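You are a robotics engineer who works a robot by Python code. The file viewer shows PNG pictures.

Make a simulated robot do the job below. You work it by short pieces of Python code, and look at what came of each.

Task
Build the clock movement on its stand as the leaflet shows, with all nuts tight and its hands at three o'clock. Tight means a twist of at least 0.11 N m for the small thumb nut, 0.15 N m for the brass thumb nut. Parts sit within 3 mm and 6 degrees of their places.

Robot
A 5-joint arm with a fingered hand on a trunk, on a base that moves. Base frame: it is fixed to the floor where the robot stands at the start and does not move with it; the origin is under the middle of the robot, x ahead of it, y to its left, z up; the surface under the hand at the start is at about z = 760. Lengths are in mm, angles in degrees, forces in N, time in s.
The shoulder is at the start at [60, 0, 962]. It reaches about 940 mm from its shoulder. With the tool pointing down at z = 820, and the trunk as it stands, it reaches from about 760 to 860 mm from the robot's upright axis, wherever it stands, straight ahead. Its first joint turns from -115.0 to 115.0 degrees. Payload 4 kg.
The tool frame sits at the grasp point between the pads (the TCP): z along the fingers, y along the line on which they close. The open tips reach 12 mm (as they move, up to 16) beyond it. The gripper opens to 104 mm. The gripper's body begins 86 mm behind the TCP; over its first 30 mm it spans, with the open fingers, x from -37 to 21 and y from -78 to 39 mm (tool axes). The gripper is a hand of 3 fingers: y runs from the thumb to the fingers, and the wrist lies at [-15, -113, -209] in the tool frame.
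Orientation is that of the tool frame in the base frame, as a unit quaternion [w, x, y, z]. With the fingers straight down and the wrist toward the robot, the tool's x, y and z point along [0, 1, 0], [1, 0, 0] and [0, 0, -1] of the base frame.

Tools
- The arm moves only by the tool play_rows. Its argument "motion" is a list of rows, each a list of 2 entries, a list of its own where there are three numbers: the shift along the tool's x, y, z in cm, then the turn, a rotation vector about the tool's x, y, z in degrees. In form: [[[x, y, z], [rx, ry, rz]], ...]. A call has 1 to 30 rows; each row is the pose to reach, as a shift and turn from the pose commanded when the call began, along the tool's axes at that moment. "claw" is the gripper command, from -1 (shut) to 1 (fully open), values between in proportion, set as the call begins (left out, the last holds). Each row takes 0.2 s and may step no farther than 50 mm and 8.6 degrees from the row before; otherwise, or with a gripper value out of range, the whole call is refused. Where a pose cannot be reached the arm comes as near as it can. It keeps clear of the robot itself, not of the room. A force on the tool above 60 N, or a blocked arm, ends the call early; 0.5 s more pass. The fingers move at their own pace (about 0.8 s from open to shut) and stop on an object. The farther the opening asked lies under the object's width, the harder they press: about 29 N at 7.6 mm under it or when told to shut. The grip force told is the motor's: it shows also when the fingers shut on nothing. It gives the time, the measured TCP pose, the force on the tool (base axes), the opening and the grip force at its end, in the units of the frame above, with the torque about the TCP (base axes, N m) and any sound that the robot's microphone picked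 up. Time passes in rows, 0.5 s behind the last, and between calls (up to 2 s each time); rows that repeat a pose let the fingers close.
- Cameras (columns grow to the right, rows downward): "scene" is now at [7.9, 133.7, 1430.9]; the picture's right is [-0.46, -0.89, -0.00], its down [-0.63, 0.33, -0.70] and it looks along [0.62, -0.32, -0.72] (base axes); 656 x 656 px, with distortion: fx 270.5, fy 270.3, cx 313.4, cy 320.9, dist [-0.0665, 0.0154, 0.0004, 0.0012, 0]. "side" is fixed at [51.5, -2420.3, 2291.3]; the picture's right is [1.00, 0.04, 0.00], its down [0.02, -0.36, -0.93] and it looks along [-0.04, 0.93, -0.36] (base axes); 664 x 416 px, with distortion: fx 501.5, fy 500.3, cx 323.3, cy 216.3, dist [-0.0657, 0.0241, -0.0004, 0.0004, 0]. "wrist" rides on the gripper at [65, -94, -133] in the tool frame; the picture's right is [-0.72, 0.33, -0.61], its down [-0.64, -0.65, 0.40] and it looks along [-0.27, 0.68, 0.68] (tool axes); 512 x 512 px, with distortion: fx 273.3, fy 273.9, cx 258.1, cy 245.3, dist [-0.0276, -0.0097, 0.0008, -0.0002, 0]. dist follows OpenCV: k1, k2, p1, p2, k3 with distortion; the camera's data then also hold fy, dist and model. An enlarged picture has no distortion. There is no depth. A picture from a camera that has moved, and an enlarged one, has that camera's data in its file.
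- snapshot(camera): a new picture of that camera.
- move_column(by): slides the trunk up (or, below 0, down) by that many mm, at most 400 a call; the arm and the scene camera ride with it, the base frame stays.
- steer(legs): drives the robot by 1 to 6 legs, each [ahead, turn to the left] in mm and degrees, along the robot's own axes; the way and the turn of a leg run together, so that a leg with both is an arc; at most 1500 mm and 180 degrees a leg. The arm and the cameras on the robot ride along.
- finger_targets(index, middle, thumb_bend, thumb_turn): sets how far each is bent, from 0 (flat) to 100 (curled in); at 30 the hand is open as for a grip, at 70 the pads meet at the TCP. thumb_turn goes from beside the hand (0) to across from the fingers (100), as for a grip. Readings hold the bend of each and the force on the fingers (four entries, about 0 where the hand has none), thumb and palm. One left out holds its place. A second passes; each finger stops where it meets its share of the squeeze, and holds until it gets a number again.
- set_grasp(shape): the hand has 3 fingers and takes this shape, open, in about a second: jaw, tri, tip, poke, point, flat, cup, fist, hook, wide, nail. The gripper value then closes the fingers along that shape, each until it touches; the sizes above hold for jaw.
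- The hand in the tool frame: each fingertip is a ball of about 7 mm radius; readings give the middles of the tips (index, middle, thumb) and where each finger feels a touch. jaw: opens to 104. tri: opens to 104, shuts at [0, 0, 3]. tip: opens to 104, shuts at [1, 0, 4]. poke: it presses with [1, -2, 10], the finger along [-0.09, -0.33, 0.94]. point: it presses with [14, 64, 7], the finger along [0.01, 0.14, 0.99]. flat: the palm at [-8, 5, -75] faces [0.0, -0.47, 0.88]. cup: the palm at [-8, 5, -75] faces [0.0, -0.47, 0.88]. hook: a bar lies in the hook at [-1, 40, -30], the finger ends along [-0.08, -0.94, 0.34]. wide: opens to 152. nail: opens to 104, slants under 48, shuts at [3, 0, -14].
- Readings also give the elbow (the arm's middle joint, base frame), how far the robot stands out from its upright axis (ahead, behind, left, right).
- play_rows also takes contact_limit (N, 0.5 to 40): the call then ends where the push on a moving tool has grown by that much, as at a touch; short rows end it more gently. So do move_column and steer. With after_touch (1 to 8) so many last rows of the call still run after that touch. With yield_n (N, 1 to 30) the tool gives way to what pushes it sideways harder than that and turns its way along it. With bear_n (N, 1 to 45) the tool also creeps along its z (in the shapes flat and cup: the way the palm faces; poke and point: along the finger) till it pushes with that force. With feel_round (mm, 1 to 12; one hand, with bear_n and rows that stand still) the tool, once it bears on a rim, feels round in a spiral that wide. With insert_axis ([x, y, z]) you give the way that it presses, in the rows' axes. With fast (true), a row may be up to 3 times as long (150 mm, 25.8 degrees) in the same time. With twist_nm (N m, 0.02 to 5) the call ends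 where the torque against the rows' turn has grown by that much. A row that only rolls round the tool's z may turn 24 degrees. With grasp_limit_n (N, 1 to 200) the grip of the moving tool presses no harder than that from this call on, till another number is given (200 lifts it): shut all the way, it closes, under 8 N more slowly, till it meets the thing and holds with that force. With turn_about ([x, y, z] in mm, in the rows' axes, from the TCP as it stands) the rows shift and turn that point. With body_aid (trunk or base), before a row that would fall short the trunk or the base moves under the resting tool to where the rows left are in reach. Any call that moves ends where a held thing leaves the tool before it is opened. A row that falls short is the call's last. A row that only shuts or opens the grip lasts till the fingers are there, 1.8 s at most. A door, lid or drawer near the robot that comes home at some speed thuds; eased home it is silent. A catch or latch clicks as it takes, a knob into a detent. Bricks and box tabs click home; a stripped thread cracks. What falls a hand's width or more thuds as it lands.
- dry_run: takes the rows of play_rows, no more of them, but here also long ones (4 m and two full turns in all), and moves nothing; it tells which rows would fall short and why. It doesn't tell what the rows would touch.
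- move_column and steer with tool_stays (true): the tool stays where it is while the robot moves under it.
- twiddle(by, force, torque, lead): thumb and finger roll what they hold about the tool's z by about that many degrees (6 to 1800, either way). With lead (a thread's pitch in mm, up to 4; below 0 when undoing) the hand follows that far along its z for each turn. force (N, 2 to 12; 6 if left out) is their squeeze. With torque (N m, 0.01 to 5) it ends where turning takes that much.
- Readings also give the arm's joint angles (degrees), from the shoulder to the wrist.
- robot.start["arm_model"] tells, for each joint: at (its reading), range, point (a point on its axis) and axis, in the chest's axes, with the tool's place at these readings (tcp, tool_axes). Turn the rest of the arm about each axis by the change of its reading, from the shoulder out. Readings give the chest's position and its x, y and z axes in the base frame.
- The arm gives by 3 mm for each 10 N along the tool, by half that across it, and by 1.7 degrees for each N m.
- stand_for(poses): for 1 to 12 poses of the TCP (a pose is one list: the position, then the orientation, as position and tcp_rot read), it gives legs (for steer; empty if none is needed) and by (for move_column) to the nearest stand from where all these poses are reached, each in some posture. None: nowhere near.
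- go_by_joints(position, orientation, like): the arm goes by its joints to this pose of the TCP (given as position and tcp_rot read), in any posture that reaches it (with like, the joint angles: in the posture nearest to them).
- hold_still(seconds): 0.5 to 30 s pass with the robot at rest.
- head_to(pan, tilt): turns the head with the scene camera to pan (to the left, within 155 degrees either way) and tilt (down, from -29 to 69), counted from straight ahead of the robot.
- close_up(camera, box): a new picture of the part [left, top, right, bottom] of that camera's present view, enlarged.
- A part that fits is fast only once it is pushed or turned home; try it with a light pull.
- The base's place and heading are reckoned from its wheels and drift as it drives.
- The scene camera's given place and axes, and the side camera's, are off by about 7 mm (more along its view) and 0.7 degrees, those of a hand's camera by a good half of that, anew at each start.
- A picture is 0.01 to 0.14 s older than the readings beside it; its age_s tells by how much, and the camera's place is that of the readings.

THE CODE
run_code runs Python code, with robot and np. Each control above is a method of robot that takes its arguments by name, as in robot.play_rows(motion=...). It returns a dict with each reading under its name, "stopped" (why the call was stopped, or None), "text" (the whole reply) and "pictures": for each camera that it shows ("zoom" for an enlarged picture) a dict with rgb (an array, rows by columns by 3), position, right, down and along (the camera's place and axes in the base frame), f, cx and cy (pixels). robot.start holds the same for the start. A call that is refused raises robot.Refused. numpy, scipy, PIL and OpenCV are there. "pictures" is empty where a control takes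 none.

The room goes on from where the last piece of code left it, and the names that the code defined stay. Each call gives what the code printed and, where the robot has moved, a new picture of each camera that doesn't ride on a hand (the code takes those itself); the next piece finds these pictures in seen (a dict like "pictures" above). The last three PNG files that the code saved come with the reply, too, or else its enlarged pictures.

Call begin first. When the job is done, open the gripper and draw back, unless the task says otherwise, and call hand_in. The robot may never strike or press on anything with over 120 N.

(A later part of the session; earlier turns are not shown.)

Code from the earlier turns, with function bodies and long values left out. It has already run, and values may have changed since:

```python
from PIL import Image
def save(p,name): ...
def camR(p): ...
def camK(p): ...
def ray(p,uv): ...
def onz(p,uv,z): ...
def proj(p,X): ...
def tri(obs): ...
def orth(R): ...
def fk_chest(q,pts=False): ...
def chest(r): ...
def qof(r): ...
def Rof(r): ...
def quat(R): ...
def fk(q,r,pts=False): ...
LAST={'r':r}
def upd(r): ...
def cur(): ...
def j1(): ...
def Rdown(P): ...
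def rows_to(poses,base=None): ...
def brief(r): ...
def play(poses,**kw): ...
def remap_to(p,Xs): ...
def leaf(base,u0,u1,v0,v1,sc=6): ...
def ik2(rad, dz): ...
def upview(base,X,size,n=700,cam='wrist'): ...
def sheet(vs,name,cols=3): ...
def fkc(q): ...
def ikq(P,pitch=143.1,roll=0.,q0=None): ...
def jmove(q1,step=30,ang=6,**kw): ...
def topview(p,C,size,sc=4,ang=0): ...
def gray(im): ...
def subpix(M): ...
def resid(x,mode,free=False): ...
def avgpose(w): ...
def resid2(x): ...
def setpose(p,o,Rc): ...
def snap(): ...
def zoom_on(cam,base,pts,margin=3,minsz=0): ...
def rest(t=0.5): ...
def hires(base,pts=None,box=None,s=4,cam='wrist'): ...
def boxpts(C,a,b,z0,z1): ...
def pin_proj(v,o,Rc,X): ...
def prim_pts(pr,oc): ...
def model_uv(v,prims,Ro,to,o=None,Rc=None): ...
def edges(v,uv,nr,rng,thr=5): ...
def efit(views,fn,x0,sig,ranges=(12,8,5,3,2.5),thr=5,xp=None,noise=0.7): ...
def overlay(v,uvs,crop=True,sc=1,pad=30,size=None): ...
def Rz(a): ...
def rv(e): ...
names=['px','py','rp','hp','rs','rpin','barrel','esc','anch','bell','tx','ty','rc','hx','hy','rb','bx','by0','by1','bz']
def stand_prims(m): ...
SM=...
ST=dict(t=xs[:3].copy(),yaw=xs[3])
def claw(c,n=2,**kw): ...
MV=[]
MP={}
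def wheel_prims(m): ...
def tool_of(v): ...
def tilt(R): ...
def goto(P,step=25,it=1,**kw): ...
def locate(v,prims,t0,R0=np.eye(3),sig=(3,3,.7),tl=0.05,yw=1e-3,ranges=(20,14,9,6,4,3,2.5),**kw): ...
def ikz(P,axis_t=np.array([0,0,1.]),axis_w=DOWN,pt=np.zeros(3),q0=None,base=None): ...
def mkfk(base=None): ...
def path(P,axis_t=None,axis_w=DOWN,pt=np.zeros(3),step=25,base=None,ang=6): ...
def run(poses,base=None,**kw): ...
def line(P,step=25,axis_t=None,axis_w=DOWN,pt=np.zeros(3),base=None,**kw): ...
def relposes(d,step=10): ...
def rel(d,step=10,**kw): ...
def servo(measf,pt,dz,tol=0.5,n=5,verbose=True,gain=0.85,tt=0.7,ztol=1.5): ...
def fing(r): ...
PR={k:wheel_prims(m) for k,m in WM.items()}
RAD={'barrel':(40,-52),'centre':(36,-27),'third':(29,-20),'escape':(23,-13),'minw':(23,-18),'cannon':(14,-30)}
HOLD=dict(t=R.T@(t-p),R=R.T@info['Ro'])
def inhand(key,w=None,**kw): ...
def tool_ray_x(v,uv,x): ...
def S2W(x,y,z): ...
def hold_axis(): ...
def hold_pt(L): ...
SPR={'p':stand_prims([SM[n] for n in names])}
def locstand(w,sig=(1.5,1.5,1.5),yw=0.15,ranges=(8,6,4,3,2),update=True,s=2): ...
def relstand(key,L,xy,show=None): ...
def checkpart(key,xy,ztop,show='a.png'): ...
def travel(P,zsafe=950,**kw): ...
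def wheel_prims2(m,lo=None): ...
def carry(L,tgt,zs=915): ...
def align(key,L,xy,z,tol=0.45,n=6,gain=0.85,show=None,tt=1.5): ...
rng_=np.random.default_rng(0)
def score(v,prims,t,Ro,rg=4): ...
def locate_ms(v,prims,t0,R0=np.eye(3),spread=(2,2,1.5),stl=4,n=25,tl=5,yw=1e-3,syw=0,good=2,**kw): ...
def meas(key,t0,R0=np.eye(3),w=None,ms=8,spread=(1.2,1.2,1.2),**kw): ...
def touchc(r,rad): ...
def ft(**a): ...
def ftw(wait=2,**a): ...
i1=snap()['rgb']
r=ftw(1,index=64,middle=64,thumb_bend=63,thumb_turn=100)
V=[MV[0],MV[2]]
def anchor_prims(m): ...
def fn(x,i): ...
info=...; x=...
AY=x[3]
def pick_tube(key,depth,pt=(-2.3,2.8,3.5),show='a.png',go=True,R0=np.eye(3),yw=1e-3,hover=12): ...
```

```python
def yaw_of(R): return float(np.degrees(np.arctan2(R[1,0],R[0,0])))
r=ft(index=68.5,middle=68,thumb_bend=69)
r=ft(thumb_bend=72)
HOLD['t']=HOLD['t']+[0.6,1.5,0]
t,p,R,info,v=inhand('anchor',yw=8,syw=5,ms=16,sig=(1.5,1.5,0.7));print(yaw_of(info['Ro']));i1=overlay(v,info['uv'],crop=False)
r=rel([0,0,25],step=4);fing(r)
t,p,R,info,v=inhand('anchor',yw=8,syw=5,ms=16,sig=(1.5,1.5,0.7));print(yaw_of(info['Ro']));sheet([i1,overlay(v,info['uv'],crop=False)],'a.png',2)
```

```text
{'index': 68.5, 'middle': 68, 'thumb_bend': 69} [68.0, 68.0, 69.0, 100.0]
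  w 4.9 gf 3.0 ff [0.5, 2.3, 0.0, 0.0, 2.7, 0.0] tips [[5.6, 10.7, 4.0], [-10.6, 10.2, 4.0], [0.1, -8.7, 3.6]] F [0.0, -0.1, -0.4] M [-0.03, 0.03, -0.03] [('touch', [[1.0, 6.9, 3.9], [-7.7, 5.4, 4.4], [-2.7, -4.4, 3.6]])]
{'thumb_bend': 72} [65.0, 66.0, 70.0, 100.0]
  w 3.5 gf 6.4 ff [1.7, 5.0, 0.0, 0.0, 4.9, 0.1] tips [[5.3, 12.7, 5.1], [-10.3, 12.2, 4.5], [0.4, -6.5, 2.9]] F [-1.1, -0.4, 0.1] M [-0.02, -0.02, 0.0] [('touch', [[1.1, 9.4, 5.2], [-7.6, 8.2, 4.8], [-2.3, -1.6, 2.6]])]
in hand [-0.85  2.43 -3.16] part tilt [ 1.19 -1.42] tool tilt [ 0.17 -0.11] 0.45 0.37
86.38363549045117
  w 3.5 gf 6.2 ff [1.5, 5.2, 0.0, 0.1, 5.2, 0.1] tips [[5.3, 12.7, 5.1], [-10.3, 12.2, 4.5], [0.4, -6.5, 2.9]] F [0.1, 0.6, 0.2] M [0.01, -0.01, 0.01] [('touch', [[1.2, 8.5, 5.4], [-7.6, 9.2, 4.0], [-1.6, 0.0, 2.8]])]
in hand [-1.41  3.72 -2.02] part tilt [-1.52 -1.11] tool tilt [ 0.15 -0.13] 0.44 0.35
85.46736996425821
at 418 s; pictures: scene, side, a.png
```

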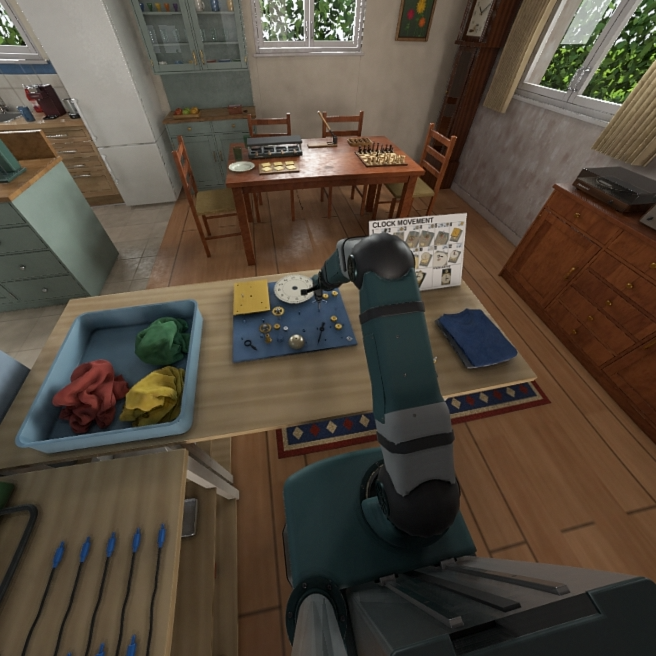

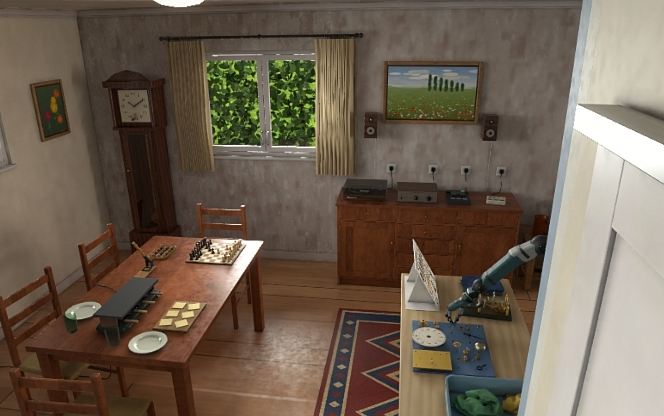

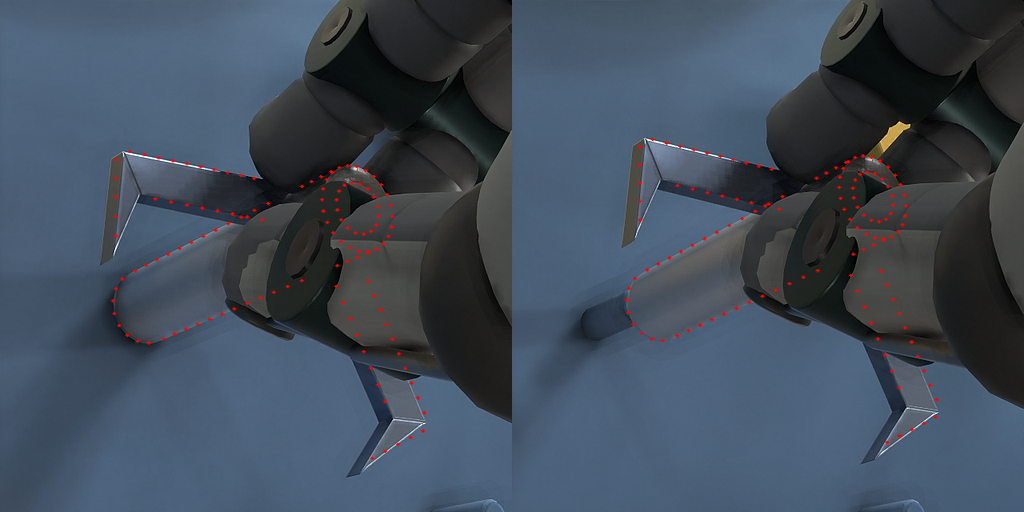

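```python
def pose_base(): return np.array(LAST['r']['robot x, y, heading'])
def wrap(a): return (a+180)%360-180
def steer(legs,**kw):
    r=upd(robot.steer(legs=[[float(a),float(b)] for a,b in legs],**kw))
    if r['stopped']: print('STEER STOP',r['stopped'])
    return r
def turn_to(h,tol=0.8):
    for k in range(3):
        d=wrap(h-pose_base()[2])
        if abs(d)<tol: break
        steer([[0,d]])
def drive_to(xy,h,back=False):
    d=np.array(xy)-pose_base()[:2];a=np.degrees(np.arctan2(d[1],d[0]));L=np.hypot(*d)
    if L>4:
        turn_to(a+180 if back else a,1.5);steer([[-L if back else L,0]])
    turn_to(h,1.5);print('base',pose_base())
HOLD['t'][2]=-1.7
r=line([850,-215,1010],step=20);fing(r)
drive_to([1445,28],180)
r=upd(robot.head_to(pan=0,tilt=50));fing(r)
```

```text
w 3.5 gf 5.7 ff [1.7, 5.2, 0.1, 0.0, 5.2, 0.1] tips [[5.3, 12.7, 5.1], [-10.3, 12.2, 4.5], [-0.6, -4.9, 3.3]] F [-0.8, -0.1, 0.2] M [0.0, -0.03, 0.0] [('touch', [[1.0, 8.6, 4.6], [-8.3, 8.8, 4.2], [-1.9, -0.3, 3.5]])]
base [1441.5   24.5  180. ]
  w 2.7 gf 5.8 ff [2.3, 4.7, 0.0, 0.0, 4.4, 0.0] tips [[5.3, 12.7, 5.1], [-10.3, 12.2, 4.5], [-0.6, -4.9, 3.3]] F [-0.5, 0.3, 0.4] M [0.04, 0.03, -0.01] [('touch', [[0.9, 10.3, 5.5], [-6.9, 9.7, 3.6], [-2.3, 0.5, 2.5]])]
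at 433 s; pictures: scene, side
```

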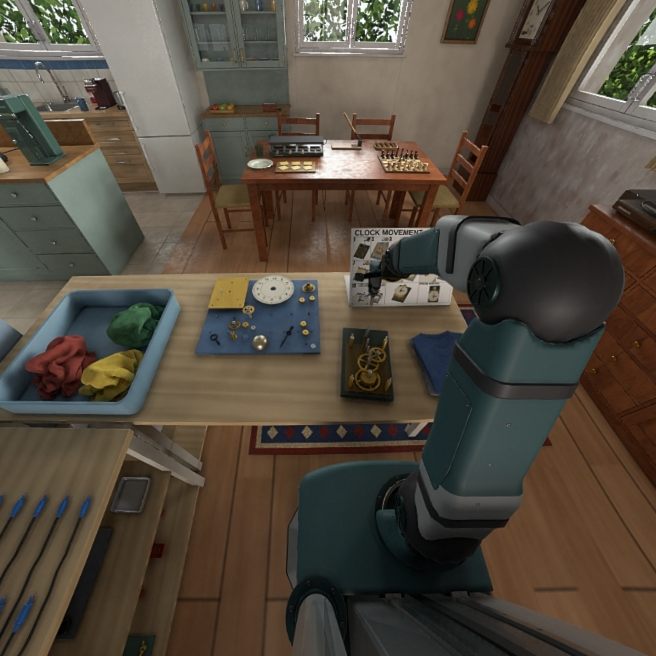

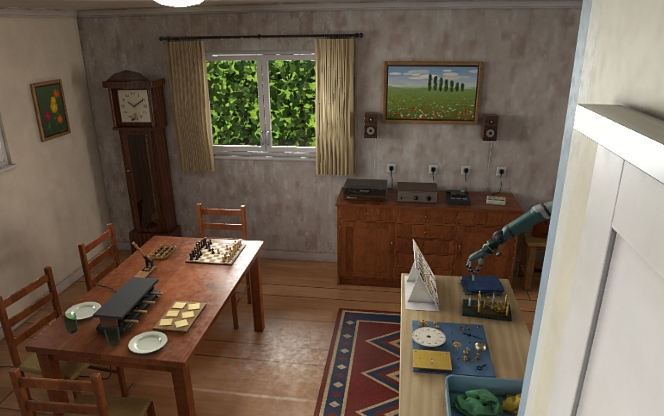

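```python
ST0=dict(t=ST['t'].copy()-[0,0,0.8],yaw=ST['yaw']);MP0={k:v_.copy() for k,v_ in MP.items()}
def toNow(P): return ST['t']+Rz(ST['yaw']-ST0['yaw'])@(np.array(P,float)-ST0['t'])
def relocal(n=40,spread=8,syw=1.2,show='a.png'):
    w=snap()
    t,Ro,info=locate_ms(w,SPR['p'],ST['t'],Rz(ST['yaw']),spread=(spread,spread,0.5),stl=0,syw=syw,n=n,tl=0.05,yw=3,sig=(12,12,1),ranges=(8,6,4,3,2))
    print('coarse',t-ST['t'],yaw_of(Ro)-ST['yaw'],info['score'])
    ST.update(t=t,yaw=yaw_of(Ro))
    t,Ro,info,v=locstand(w,yw=0.6);print('stand',t,yaw_of(Ro),info['inl'],info['med']);ST.update(t=t,yaw=yaw_of(Ro))
    for k in MP0: MP[k]=toNow(MP0[k])
    if show: Image.fromarray(overlay(v,info['uv'],size=700)).save(show)
r=line([975,60,985],step=20);r=rest();relocal()
```

```text
coarse [-11.16  -1.4   -2.54] 1.0413528753471866 0.51
stand [958.72  27.95 784.59] 84.1342514982775 0.69 0.3
at 435 s; pictures: scene, side, a.png
```

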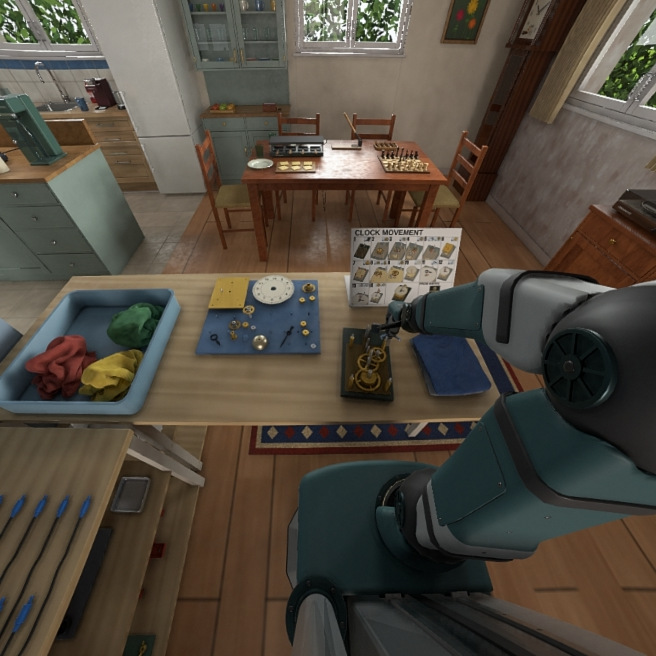

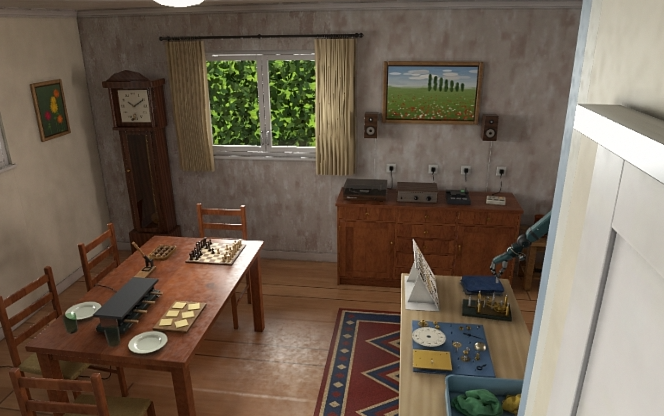

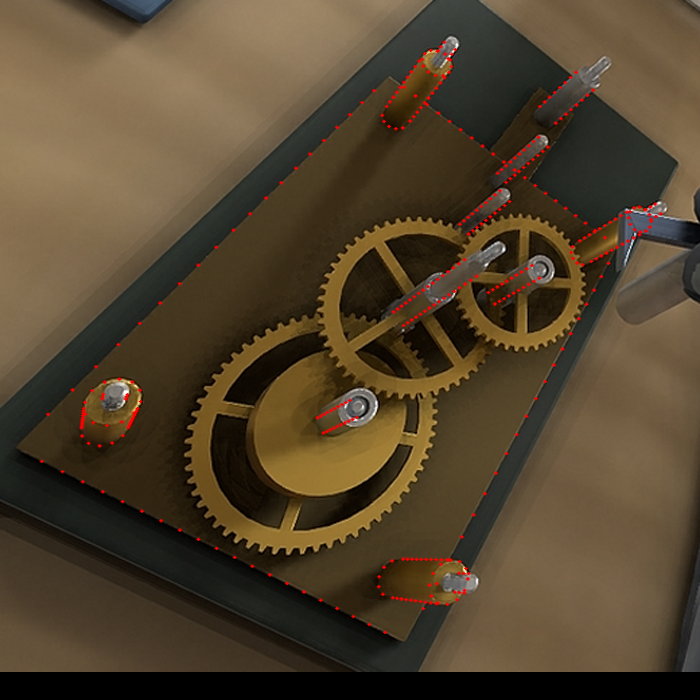

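```python
def shift_prims(P,d):
    out=[]
    for p in P:
        if p[0]=='cyl': out.append(('cyl',p[1]+d[0],p[2]+d[1],p[3],p[4]+d[2],p[5]+d[2],*p[6:]))
        elif p[0]=='line': out.append(('line',np.array(p[1])+d,np.array(p[2])+d,p[3]))
        else: out.append((p[0],p[1]+d[0],p[2]+d[1],p[3]+d[2],*p[4:]))
    return out
base_pr=stand_prims([SM[n] for n in names])
PIL_=base_pr[:16];PINS=dict(zip(['barrel','esc','anch','third'],base_pr[16:20]));EDG=base_pr[22:26];BELLP=[base_pr[21]]
SPR['p']=PIL_+EDG+BELLP+[PINS['esc'],PINS['anch'],('cyl',0,0,3.47,57,86,10),('circ',0,-46,54.7-31,23.9,24),('near',0,-46,54.7-47.9,33.7,20,90),('circ',0,0,54.7-23.8,27.7,30)]
OPT={'anchor':dict(yw=6,syw=3,ms=10,sig=(1.5,1.5,0.12))}
def inhand(key,w=None,**kw):
    w=snap() if w is None else w;p,R=tool_of(w)
    t,p,R,info,v=meas(key,p+R@HOLD['t'],R@HOLD['R'],w=w,**{**dict(sig=(2,2,2),tl=3),**OPT.get(key,{}),**kw})
    HOLD.update(t=R.T@(t-p),R=R.T@info['Ro']);print('in hand',HOLD['t'],'part tilt',tilt(info['Ro']),'yaw-stand %.1f'%wrap(yaw_of(info['Ro'])-ST['yaw']),'tool tilt',tilt(R),info['inl'],info['med'])
    return t,p,R,info,v
t,p,R,info,v=inhand('anchor',ms=25)
xy=(0,SM['anch']-0.2)
r=carry(55,S2W(*xy,0));r=rel([0,0,-62],step=10,contact_limit=3)
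e,Rs,Ro=relstand('anchor',55,xy,'a.png')
```

```text
in hand [-0.98  4.67 -2.49] part tilt [-3.53 -1.11] yaw-stand -4.3 tool tilt [0.14 0.1 ] 0.41 0.32
in hand [-0.03  3.51 -4.05] part tilt [-0.21 -0.48] yaw-stand -2.2 tool tilt [3.31 1.35] 0.41 0.3
  bottom rel. target [ 0.07 -1.65 69.03] stand off [ 0.59  0.1  -0.82] 0.49 0.22
at 440 s; pictures: scene, side, a.png
```

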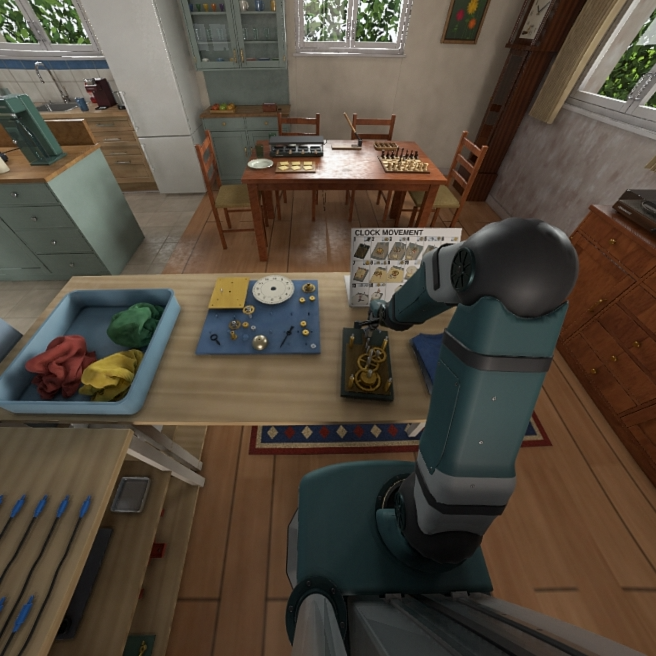

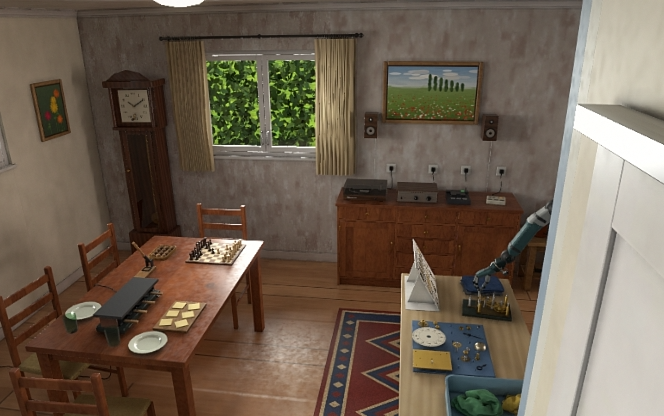

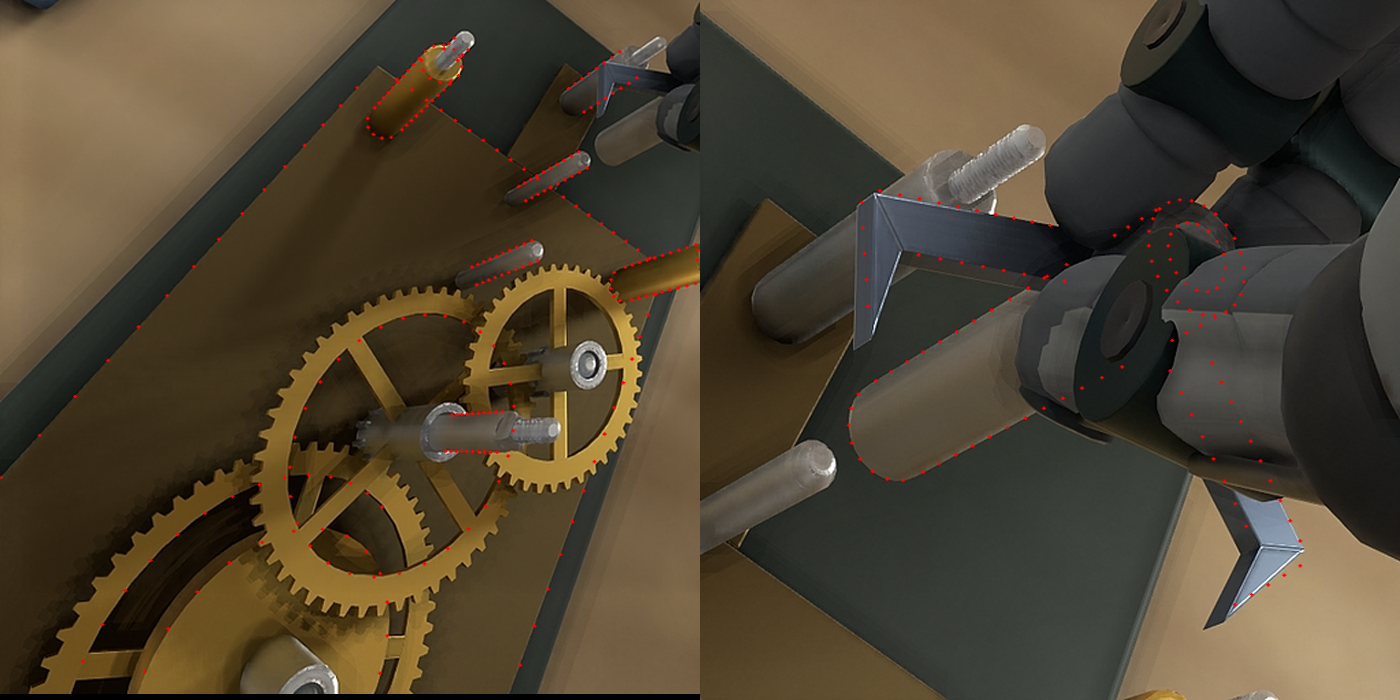

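```python
def locate(v,prims,t0,R0=np.eye(3),sig=(3,3,.7),tl=0.05,yw=1e-3,ranges=(20,14,9,6,4,3,2.5),xs=None,**kw):
    def fn(x,i): return model_uv(v,prims,rv(x[3:])@R0,x[:3])
    xp=np.r_[t0,0,0,0]
    x,info=efit([v],fn,xp if xs is None else xp+xs,np.r_[sig,tl,tl,yw],ranges=ranges,xp=xp,**kw)
    info['uv']=fn(x,0)[0];return x[:3],rv(x[3:])@R0,info
def locate_ms(v,prims,t0,R0=np.eye(3),spread=(2,2,1.5),stl=4,n=25,tl=5,yw=1e-3,syw=0,good=2,**kw):
    best=None
    for k in range(n):
        xs=rng_.normal(size=6)*np.r_[spread,stl,stl,syw]*(k>0);kk=dict(kw)
        if k%2==1 and 'ranges' not in kw: kk['ranges']=(8,6,4,3,2.5)
        try: t,Ro,info=locate(v,prims,t0,R0,tl=tl,yw=yw,xs=xs,**kk)
        except Exception as ex: continue
        s=score(v,prims,t,Ro)
        if best is None or s>best[0]: best=(s,t,Ro,info)
        if best[0]>good: break
    best[3]['score']=round(best[0],2);return best[1:]
OPT['anchor']=dict(yw=6,syw=3,ms=12,sig=(1.5,1.5,0.02),spread=(1,1,0))
HOLD['t']=np.array([-1.6,6.0,-0.9])
e,Rs,Ro=align('anchor',54.7,xy,58,tol=0.6,show='a.png')
r=rel([0,0,-12],step=2,contact_limit=2.5);brief(r);fing(r)
e,Rs,Ro=relstand('anchor',54.7,xy,'b.png')
```

```text
in hand [-1.64  6.17 -0.89] part tilt [-1.27  0.2 ] yaw-stand -1.1 tool tilt [3.31 1.35] 0.41 0.38
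  bottom rel. target [ 1.    0.14 66.28] stand off [ 0.59  0.1  -0.8 ] 0.5 0.22
in hand [-1.69  6.2  -0.89] part tilt [-1.23  0.33] yaw-stand -1.0 tool tilt [3.33 1.39] 0.39 0.37
  bottom rel. target [-0.31  0.85 59.2 ] stand off [ 0.79 -0.46 -0.68] 0.46 0.26
in hand [-1.67  6.2  -0.89] part tilt [-1.25  0.36] yaw-stand -1.1 tool tilt [3.31 1.43] 0.4 0.4
  bottom rel. target [-0.08  0.27 58.1 ] stand off [ 0.96  0.27 -0.95] 0.48 0.26
STOP: stopped in row 3: the force on the tool changed by as much as was asked; the commanded pose now lies on the row's line, as far along as the tool got
t 442.2 pos [884.2, 34.1, 893.3] F [0.1, 0.5, 1.6] M [0.04, -0.02, -0.01] w 2.6 gf 6.7 q [  2.7  24.7 128.3 -13.2   2.5] stop stopped in row 3: the force on the tool changed by as much as was asked; the commanded pose now lies on the row's line, as far along as the tool got
  w 2.6 gf 6.7 ff [2.8, 5.3, 0.1, 0.0, 4.8, 0.0] tips [[5.3, 12.7, 5.1], [-10.8, 12.2, 4.2], [-0.1, -4.1, 1.7]] F [0.1, 0.5, 1.6] M [0.04, -0.02, -0.01] [('touch', [[1.0, 10.1, 5.2], [-7.0, 9.6, 4.9], [-1.1, 0.4, 2.9]])]
in hand [-1.84  6.63 -0.87] part tilt [-2.73  1.22] yaw-stand -0.7 tool tilt [3.36 1.38] 0.35 0.6
  bottom rel. target [-0.15 -1.24 54.72] stand off [ 0.34 -0.46  0.39] 0.46 0.25
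at 442 s; pictures: scene, side, a.png, b.png
```

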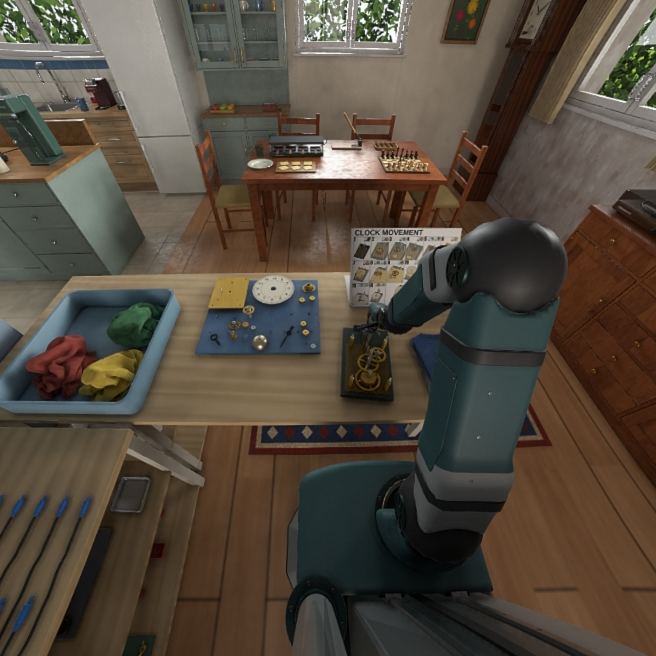

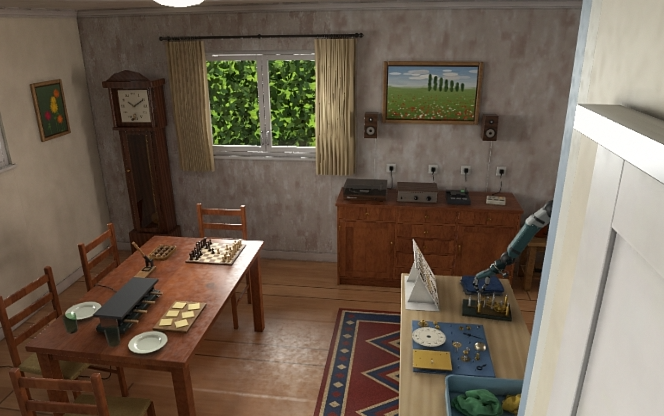

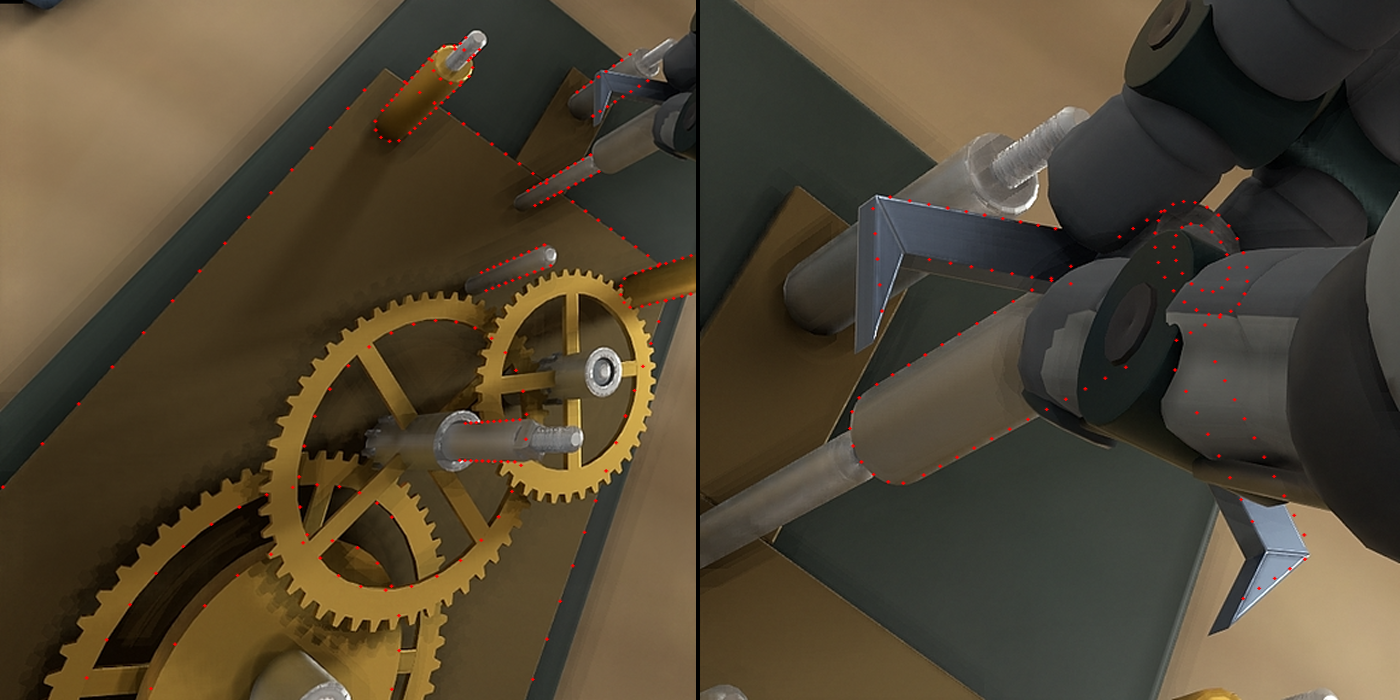

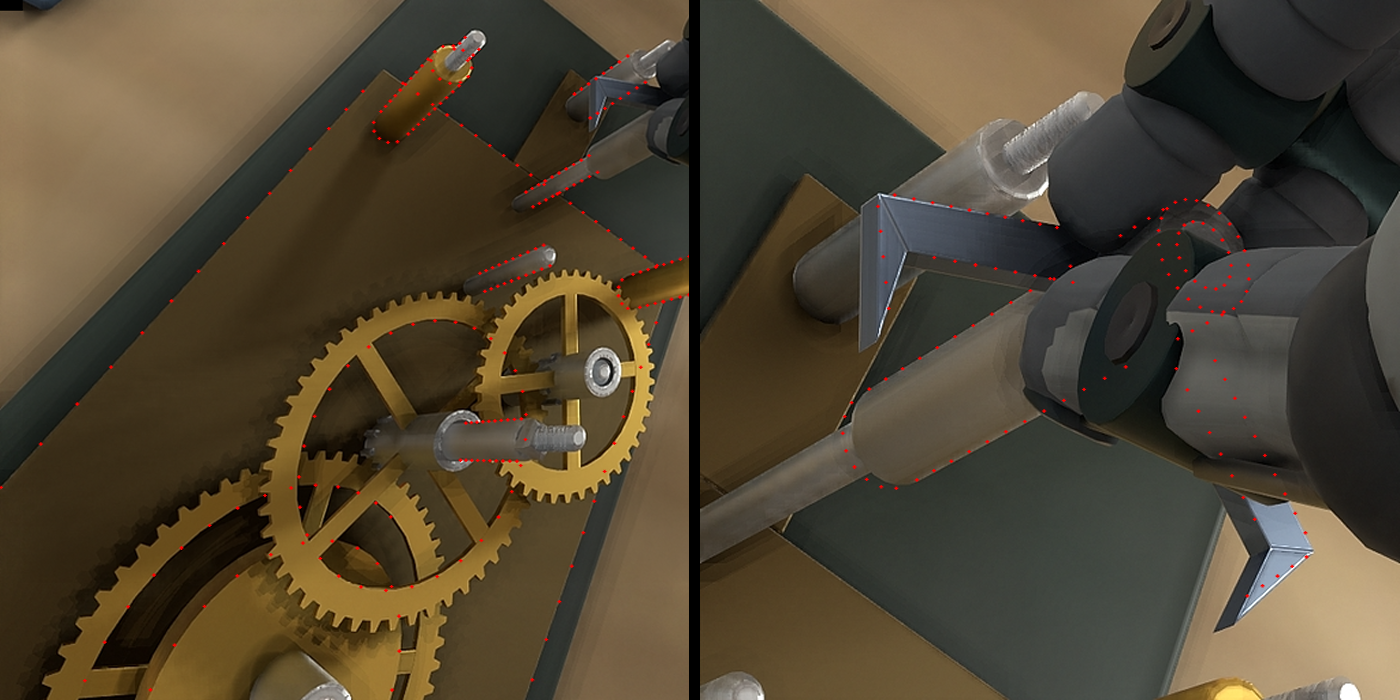

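```python
r=rel([-1.0,-1.4,1.0]);fing(r)
e,Rs,Ro=relstand('anchor',54.7,xy)
w=snap();u=upview(w,S2W(xy[0],xy[1],55),40,500)
s_=robot.snapshot(camera='scene')['pictures']['scene'];u2=upview(s_,S2W(xy[0],xy[1],55),90,500,cam='scene')
sheet([u,u2],'a.png',2)
```

```text
w 2.6 gf 6.0 ff [2.8, 5.1, 0.1, 0.0, 4.7, 0.1] tips [[5.3, 12.7, 5.1], [-10.8, 12.2, 4.2], [-0.1, -4.1, 1.7]] F [0.2, 0.9, 0.4] M [0.0, 0.0, -0.03] [('touch', [[1.1, 9.8, 4.4], [-7.9, 10.0, 4.3], [-2.5, 0.6, 2.6]])]
in hand [-1.73  6.84 -0.86] part tilt [-3.08 -0.61] yaw-stand -0.4 tool tilt [3.33 1.41] 0.39 0.42
  bottom rel. target [ 0.39 -0.1  54.74] stand off [ 0.04 -0.08  0.1 ] 0.46 0.26
at 443 s; pictures: scene, side, a.png
```

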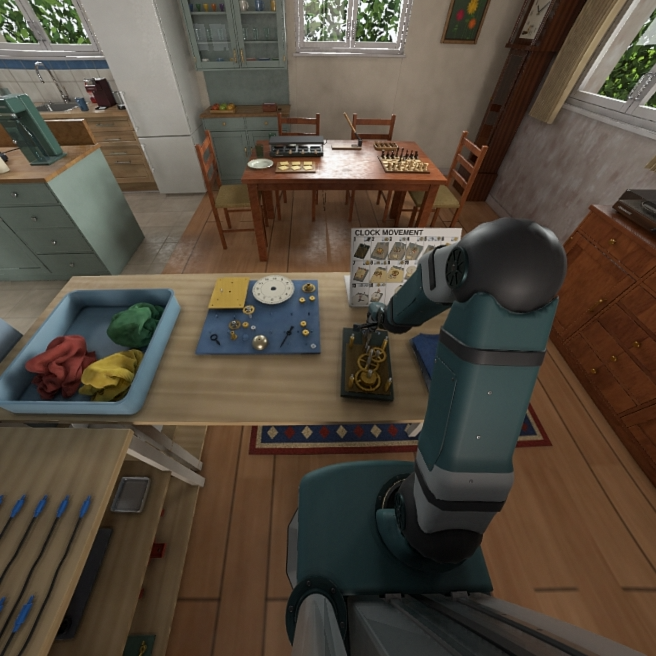

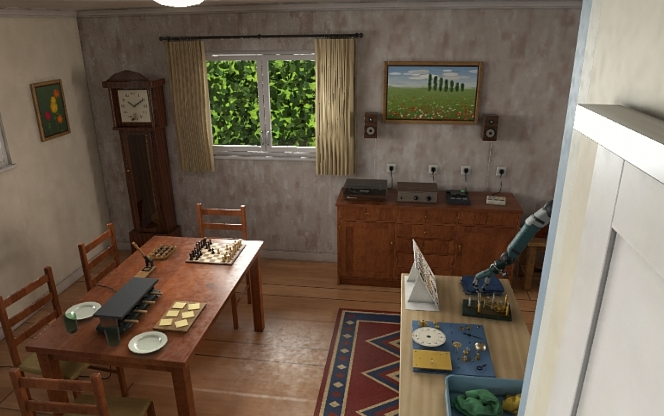

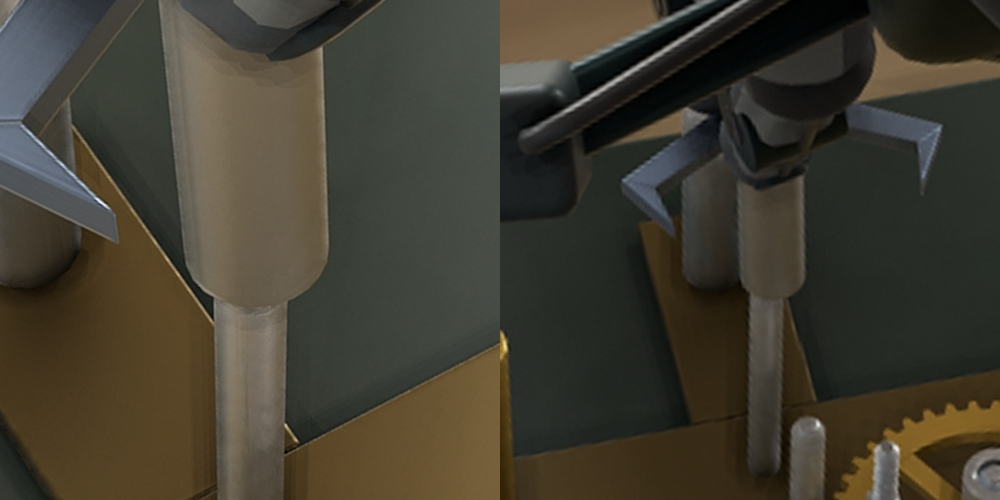

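```python
r=rel([1.5,-1.6,0.3]);fing(r)
def twoview(X,name='a.png'):
    w=snap();u=upview(w,X,40,500)
    s_=robot.snapshot(camera='scene')['pictures']['scene'];u2=upview(s_,X,80,500,cam='scene')
    sheet([u,u2],name,2);print('right axes',u['right'],u2['right'])
twoview(S2W(xy[0],xy[1],55))
r=rel([0,0,-8],step=1,contact_limit=2.5);brief(r);fing(r)
twoview(S2W(xy[0],xy[1],55),'b.png')
```

```text
w 2.6 gf 5.7 ff [2.7, 5.0, 0.1, 0.1, 4.6, 0.0] tips [[5.3, 12.7, 5.1], [-10.8, 12.2, 4.2], [-0.1, -4.1, 1.7]] F [-0.6, 0.1, 0.0] M [0.03, 0.0, 0.03] [('touch', [[1.3, 10.8, 5.3], [-8.0, 10.3, 4.3], [-1.8, 0.7, 2.9]])]
right axes [ 0.6  0.8 -0. ] [ 0.32  0.95 -0.  ]
t 445.2 pos [886.0, 31.6, 885.1] F [-0.4, 0.0, -0.3] M [-0.02, 0.0, 0.05] w 2.6 gf 6.5 q [  2.4  25.7 128.5 -14.5   2.8] stop None
  w 2.6 gf 6.5 ff [2.7, 5.2, 0.0, 0.0, 4.6, 0.0] tips [[5.3, 12.7, 5.1], [-10.8, 12.2, 4.2], [-0.1, -4.1, 1.7]] F [-0.4, 0.0, -0.3] M [-0.02, 0.0, 0.05] [('touch', [[0.8, 10.4, 4.8], [-7.0, 9.7, 4.4], [-1.9, 0.6, 2.4]])]
right axes [ 0.6  0.8 -0. ] [ 0.32  0.95 -0.  ]
at 445 s; pictures: scene, side, a.png, b.png
```

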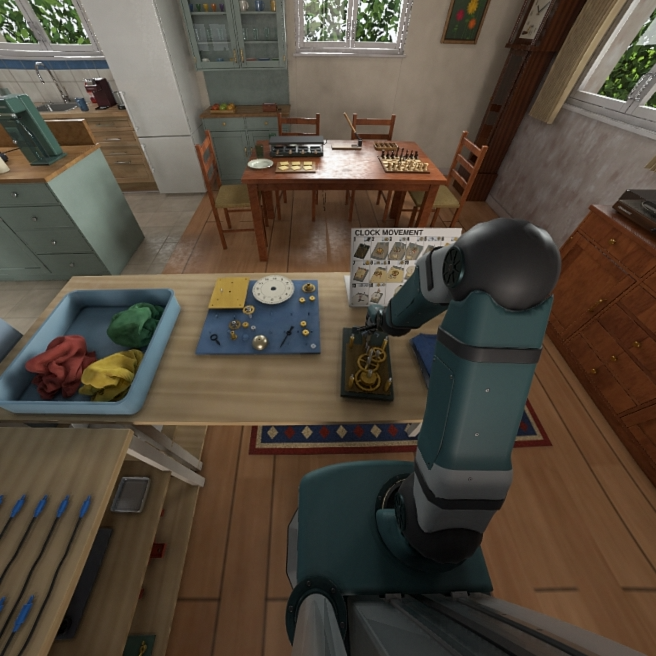

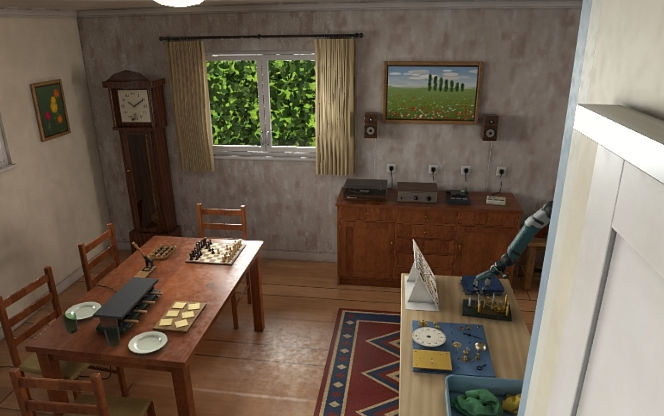

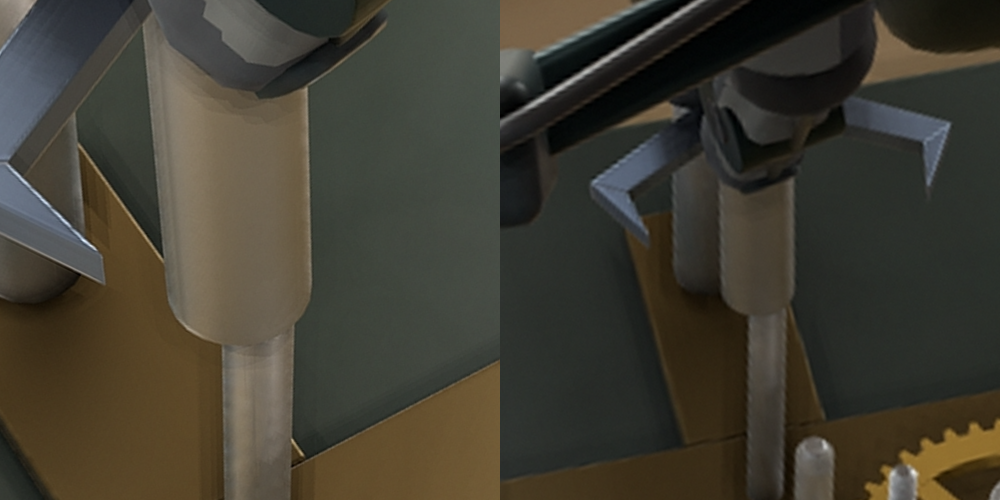

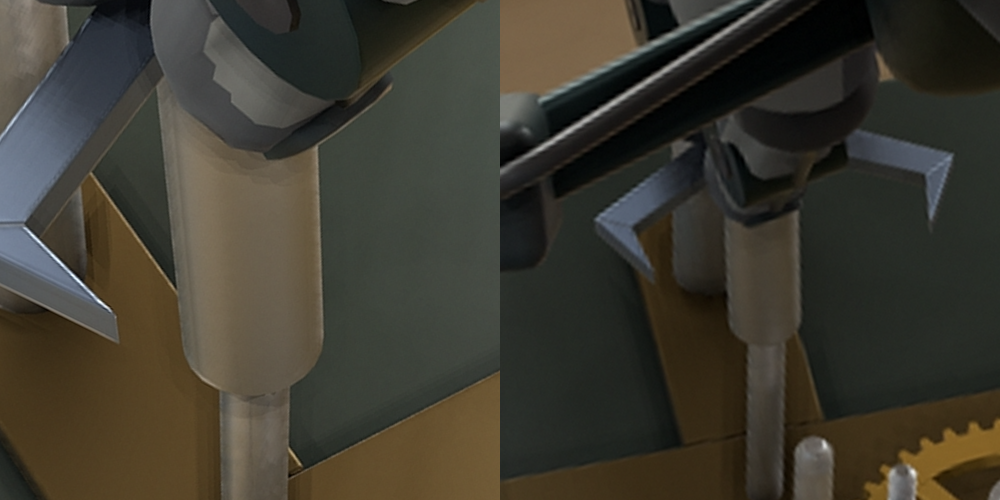

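```python
r=rel([0,0,-25],step=3,contact_limit=3.5);brief(r);fing(r)
e,Rs,Ro=relstand('anchor',54.7,xy)
if not r['stopped']: r=rel([0,0,-(e[2]+2)],step=2,contact_limit=3);brief(r);fing(r)
e,Rs,Ro=relstand('anchor',54.7,xy,'a.png')
```

```text
STOP: stopped in row 6: the force on the tool changed by as much as was asked; the commanded pose now lies on the row's line, as far along as the tool got
t 446.9 pos [884.7, 31.7, 874.0] F [0.9, 0.4, -0.1] M [0.0, -0.01, 0.0] w 2.6 gf 6.6 q [  2.4  27.5 128.2 -15.9   2.8] stop stopped in row 6: the force on the tool changed by as much as was asked; the commanded pose now lies on the row's line, as far along as the tool got
  w 2.6 gf 6.6 ff [2.4, 5.6, 0.0, 0.1, 5.3, 0.1] tips [[5.3, 12.7, 5.1], [-10.8, 12.2, 4.2], [-0.1, -5.0, 2.0]] F [0.9, 0.4, -0.1] M [0.0, -0.01, 0.0] [('touch', [[1.4, 10.0, 4.0], [-6.9, 10.3, 4.9], [-2.2, 0.9, 3.5]])]
in hand [-1.44  6.11 -0.89] part tilt [-3.06 -1.66] yaw-stand 0.5 tool tilt [3.3  1.51] 0.45 0.46
  bottom rel. target [-1.21 -2.49 36.5 ] stand off [ 0.22  0.06 -0.47] 0.41 0.29
in hand [-1.44  6.1  -0.89] part tilt [-3.07 -1.66] yaw-stand 0.5 tool tilt [3.3  1.51] 0.43 0.37
  bottom rel. target [-1.2  -2.51 36.5 ] stand off [ 0.22  0.07 -0.47] 0.41 0.3
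at 447 s; pictures: scene, side, a.png
```

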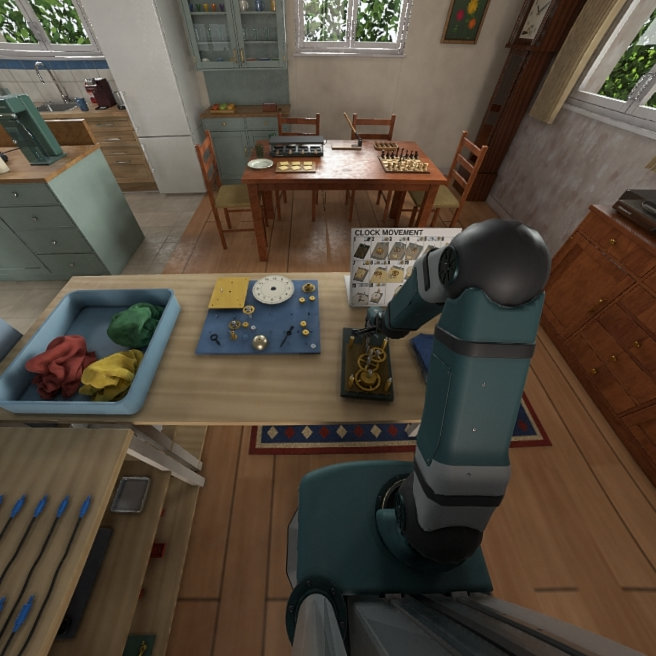

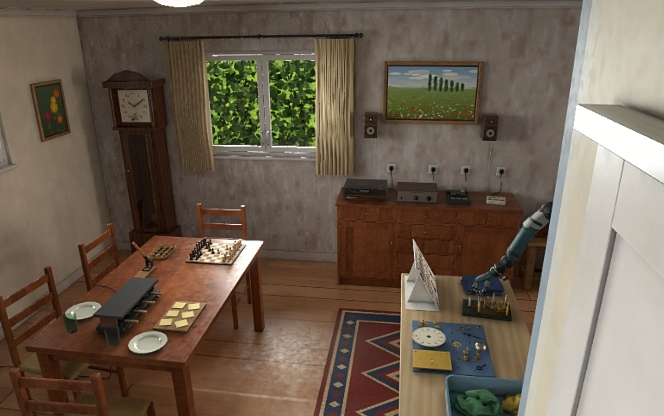

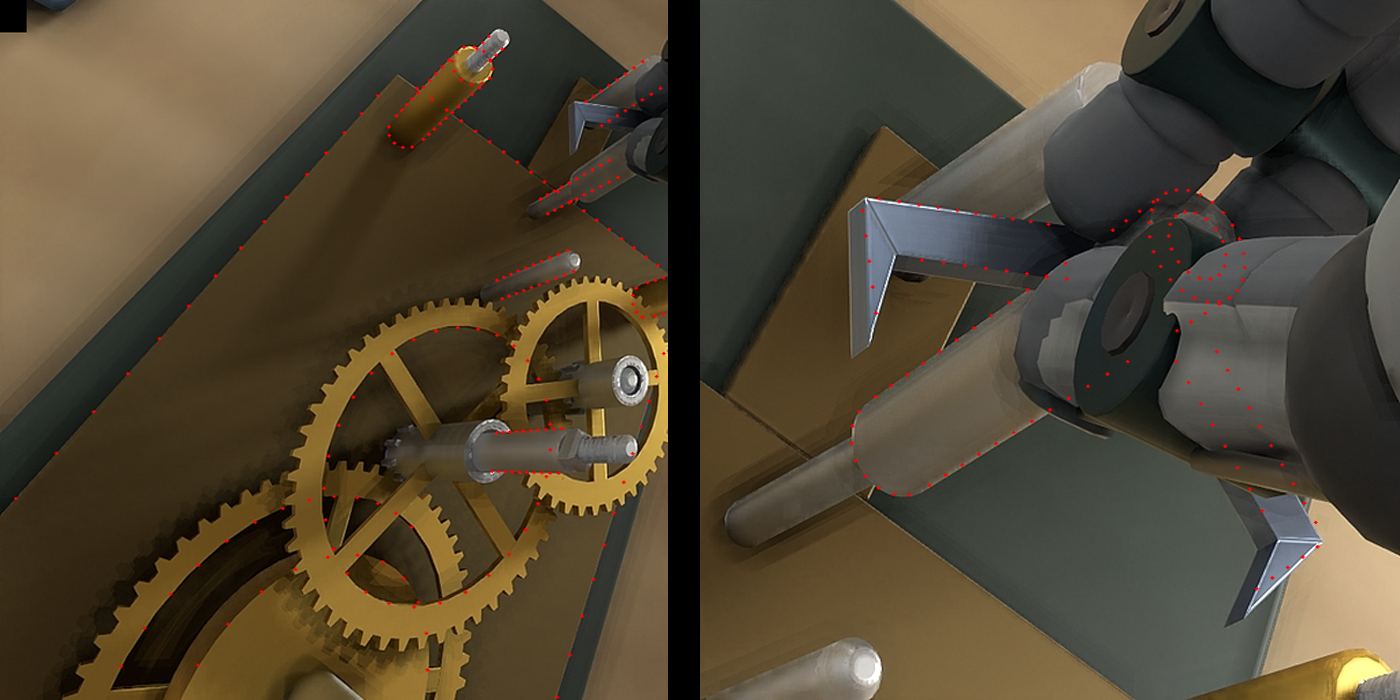

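```python
r=rel([2.0,1.0,0.5]);fing(r)
t,p,R,info,v=inhand('anchor')
r=rel([0,0,-20],step=2.5,contact_limit=3.5);brief(r);fing(r)
t,p,R,info,v=inhand('anchor')
if not r['stopped']: r=rel([0,0,-20],step=2,contact_limit=3);brief(r);fing(r)
e,Rs,Ro=relstand('anchor',54.7,xy,'a.png')
```

```text
w 2.4 gf 7.0 ff [2.9, 5.9, 0.1, 0.1, 4.6, 0.0] tips [[6.4, 11.8, 4.5], [-10.8, 12.2, 4.2], [0.0, -4.4, 2.1]] F [-0.6, -0.6, -0.6] M [0.02, 0.01, -0.02] [('touch', [[0.3, 10.0, 4.5], [-7.3, 9.6, 6.0], [-1.9, 0.6, 2.7]])]
in hand [-1.75  6.19 -0.9 ] part tilt [-1.38 -0.55] yaw-stand -0.2 tool tilt [3.41 1.48] 0.4 0.65
t 449.5 pos [887.7, 33.6, 853.4] F [0.1, -0.6, -1.0] M [-0.03, 0.02, -0.01] w 2.4 gf 7.0 q [  2.5  30.7 128.4 -19.4   2.6] stop None
  w 2.4 gf 7.0 ff [2.9, 6.1, 0.1, 0.0, 4.5, 0.1] tips [[6.4, 11.8, 4.5], [-10.8, 12.2, 4.2], [0.0, -4.4, 2.1]] F [0.1, -0.6, -1.0] M [-0.03, 0.02, -0.01] [('touch', [[1.2, 10.0, 4.3], [-6.4, 10.1, 6.9], [-1.8, 1.0, 3.0]])]
in hand [-1.56  6.17 -0.89] part tilt [-0.09 -0.08] yaw-stand 1.0 tool tilt [3.34 1.37] 0.46 0.48
STOP: stopped in row 10: the force on the tool changed by as much as was asked; the commanded pose now lies on the row's line, as far along as the tool got
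t 452.1 pos [887.0, 32.3, 838.3] F [0.9, -0.1, 0.1] M [0.0, 0.0, 0.0] w 2.6 gf 7.1 q [  2.5  33.4 127.8 -21.4   2.7] stop stopped in row 10: the force on the tool changed by as much as was asked; the commanded pose now lies on the row's line, as far along as the tool got
  w 2.6 gf 7.1 ff [2.8, 6.4, 0.1, 0.0, 5.3, 0.0] tips [[6.4, 11.8, 4.5], [-10.8, 12.2, 4.2], [0.2, -4.8, 2.4]] F [0.9, -0.1, 0.1] M [0.0, 0.0, 0.0] [('touch', [[1.4, 9.6, 5.1], [-6.7, 10.0, 6.1], [-1.8, 0.7, 2.9]])]
in hand [-1.68  6.02 -0.9 ] part tilt [-0.49 -0.05] yaw-stand 2.0 tool tilt [3.34 1.37] 0.4 0.48
  bottom rel. target [-1.41 -2.21  0.18] stand off [ 0.07  0.08 -0.69] 0.35 0.32
at 452 s; pictures: scene, side, a.png
```

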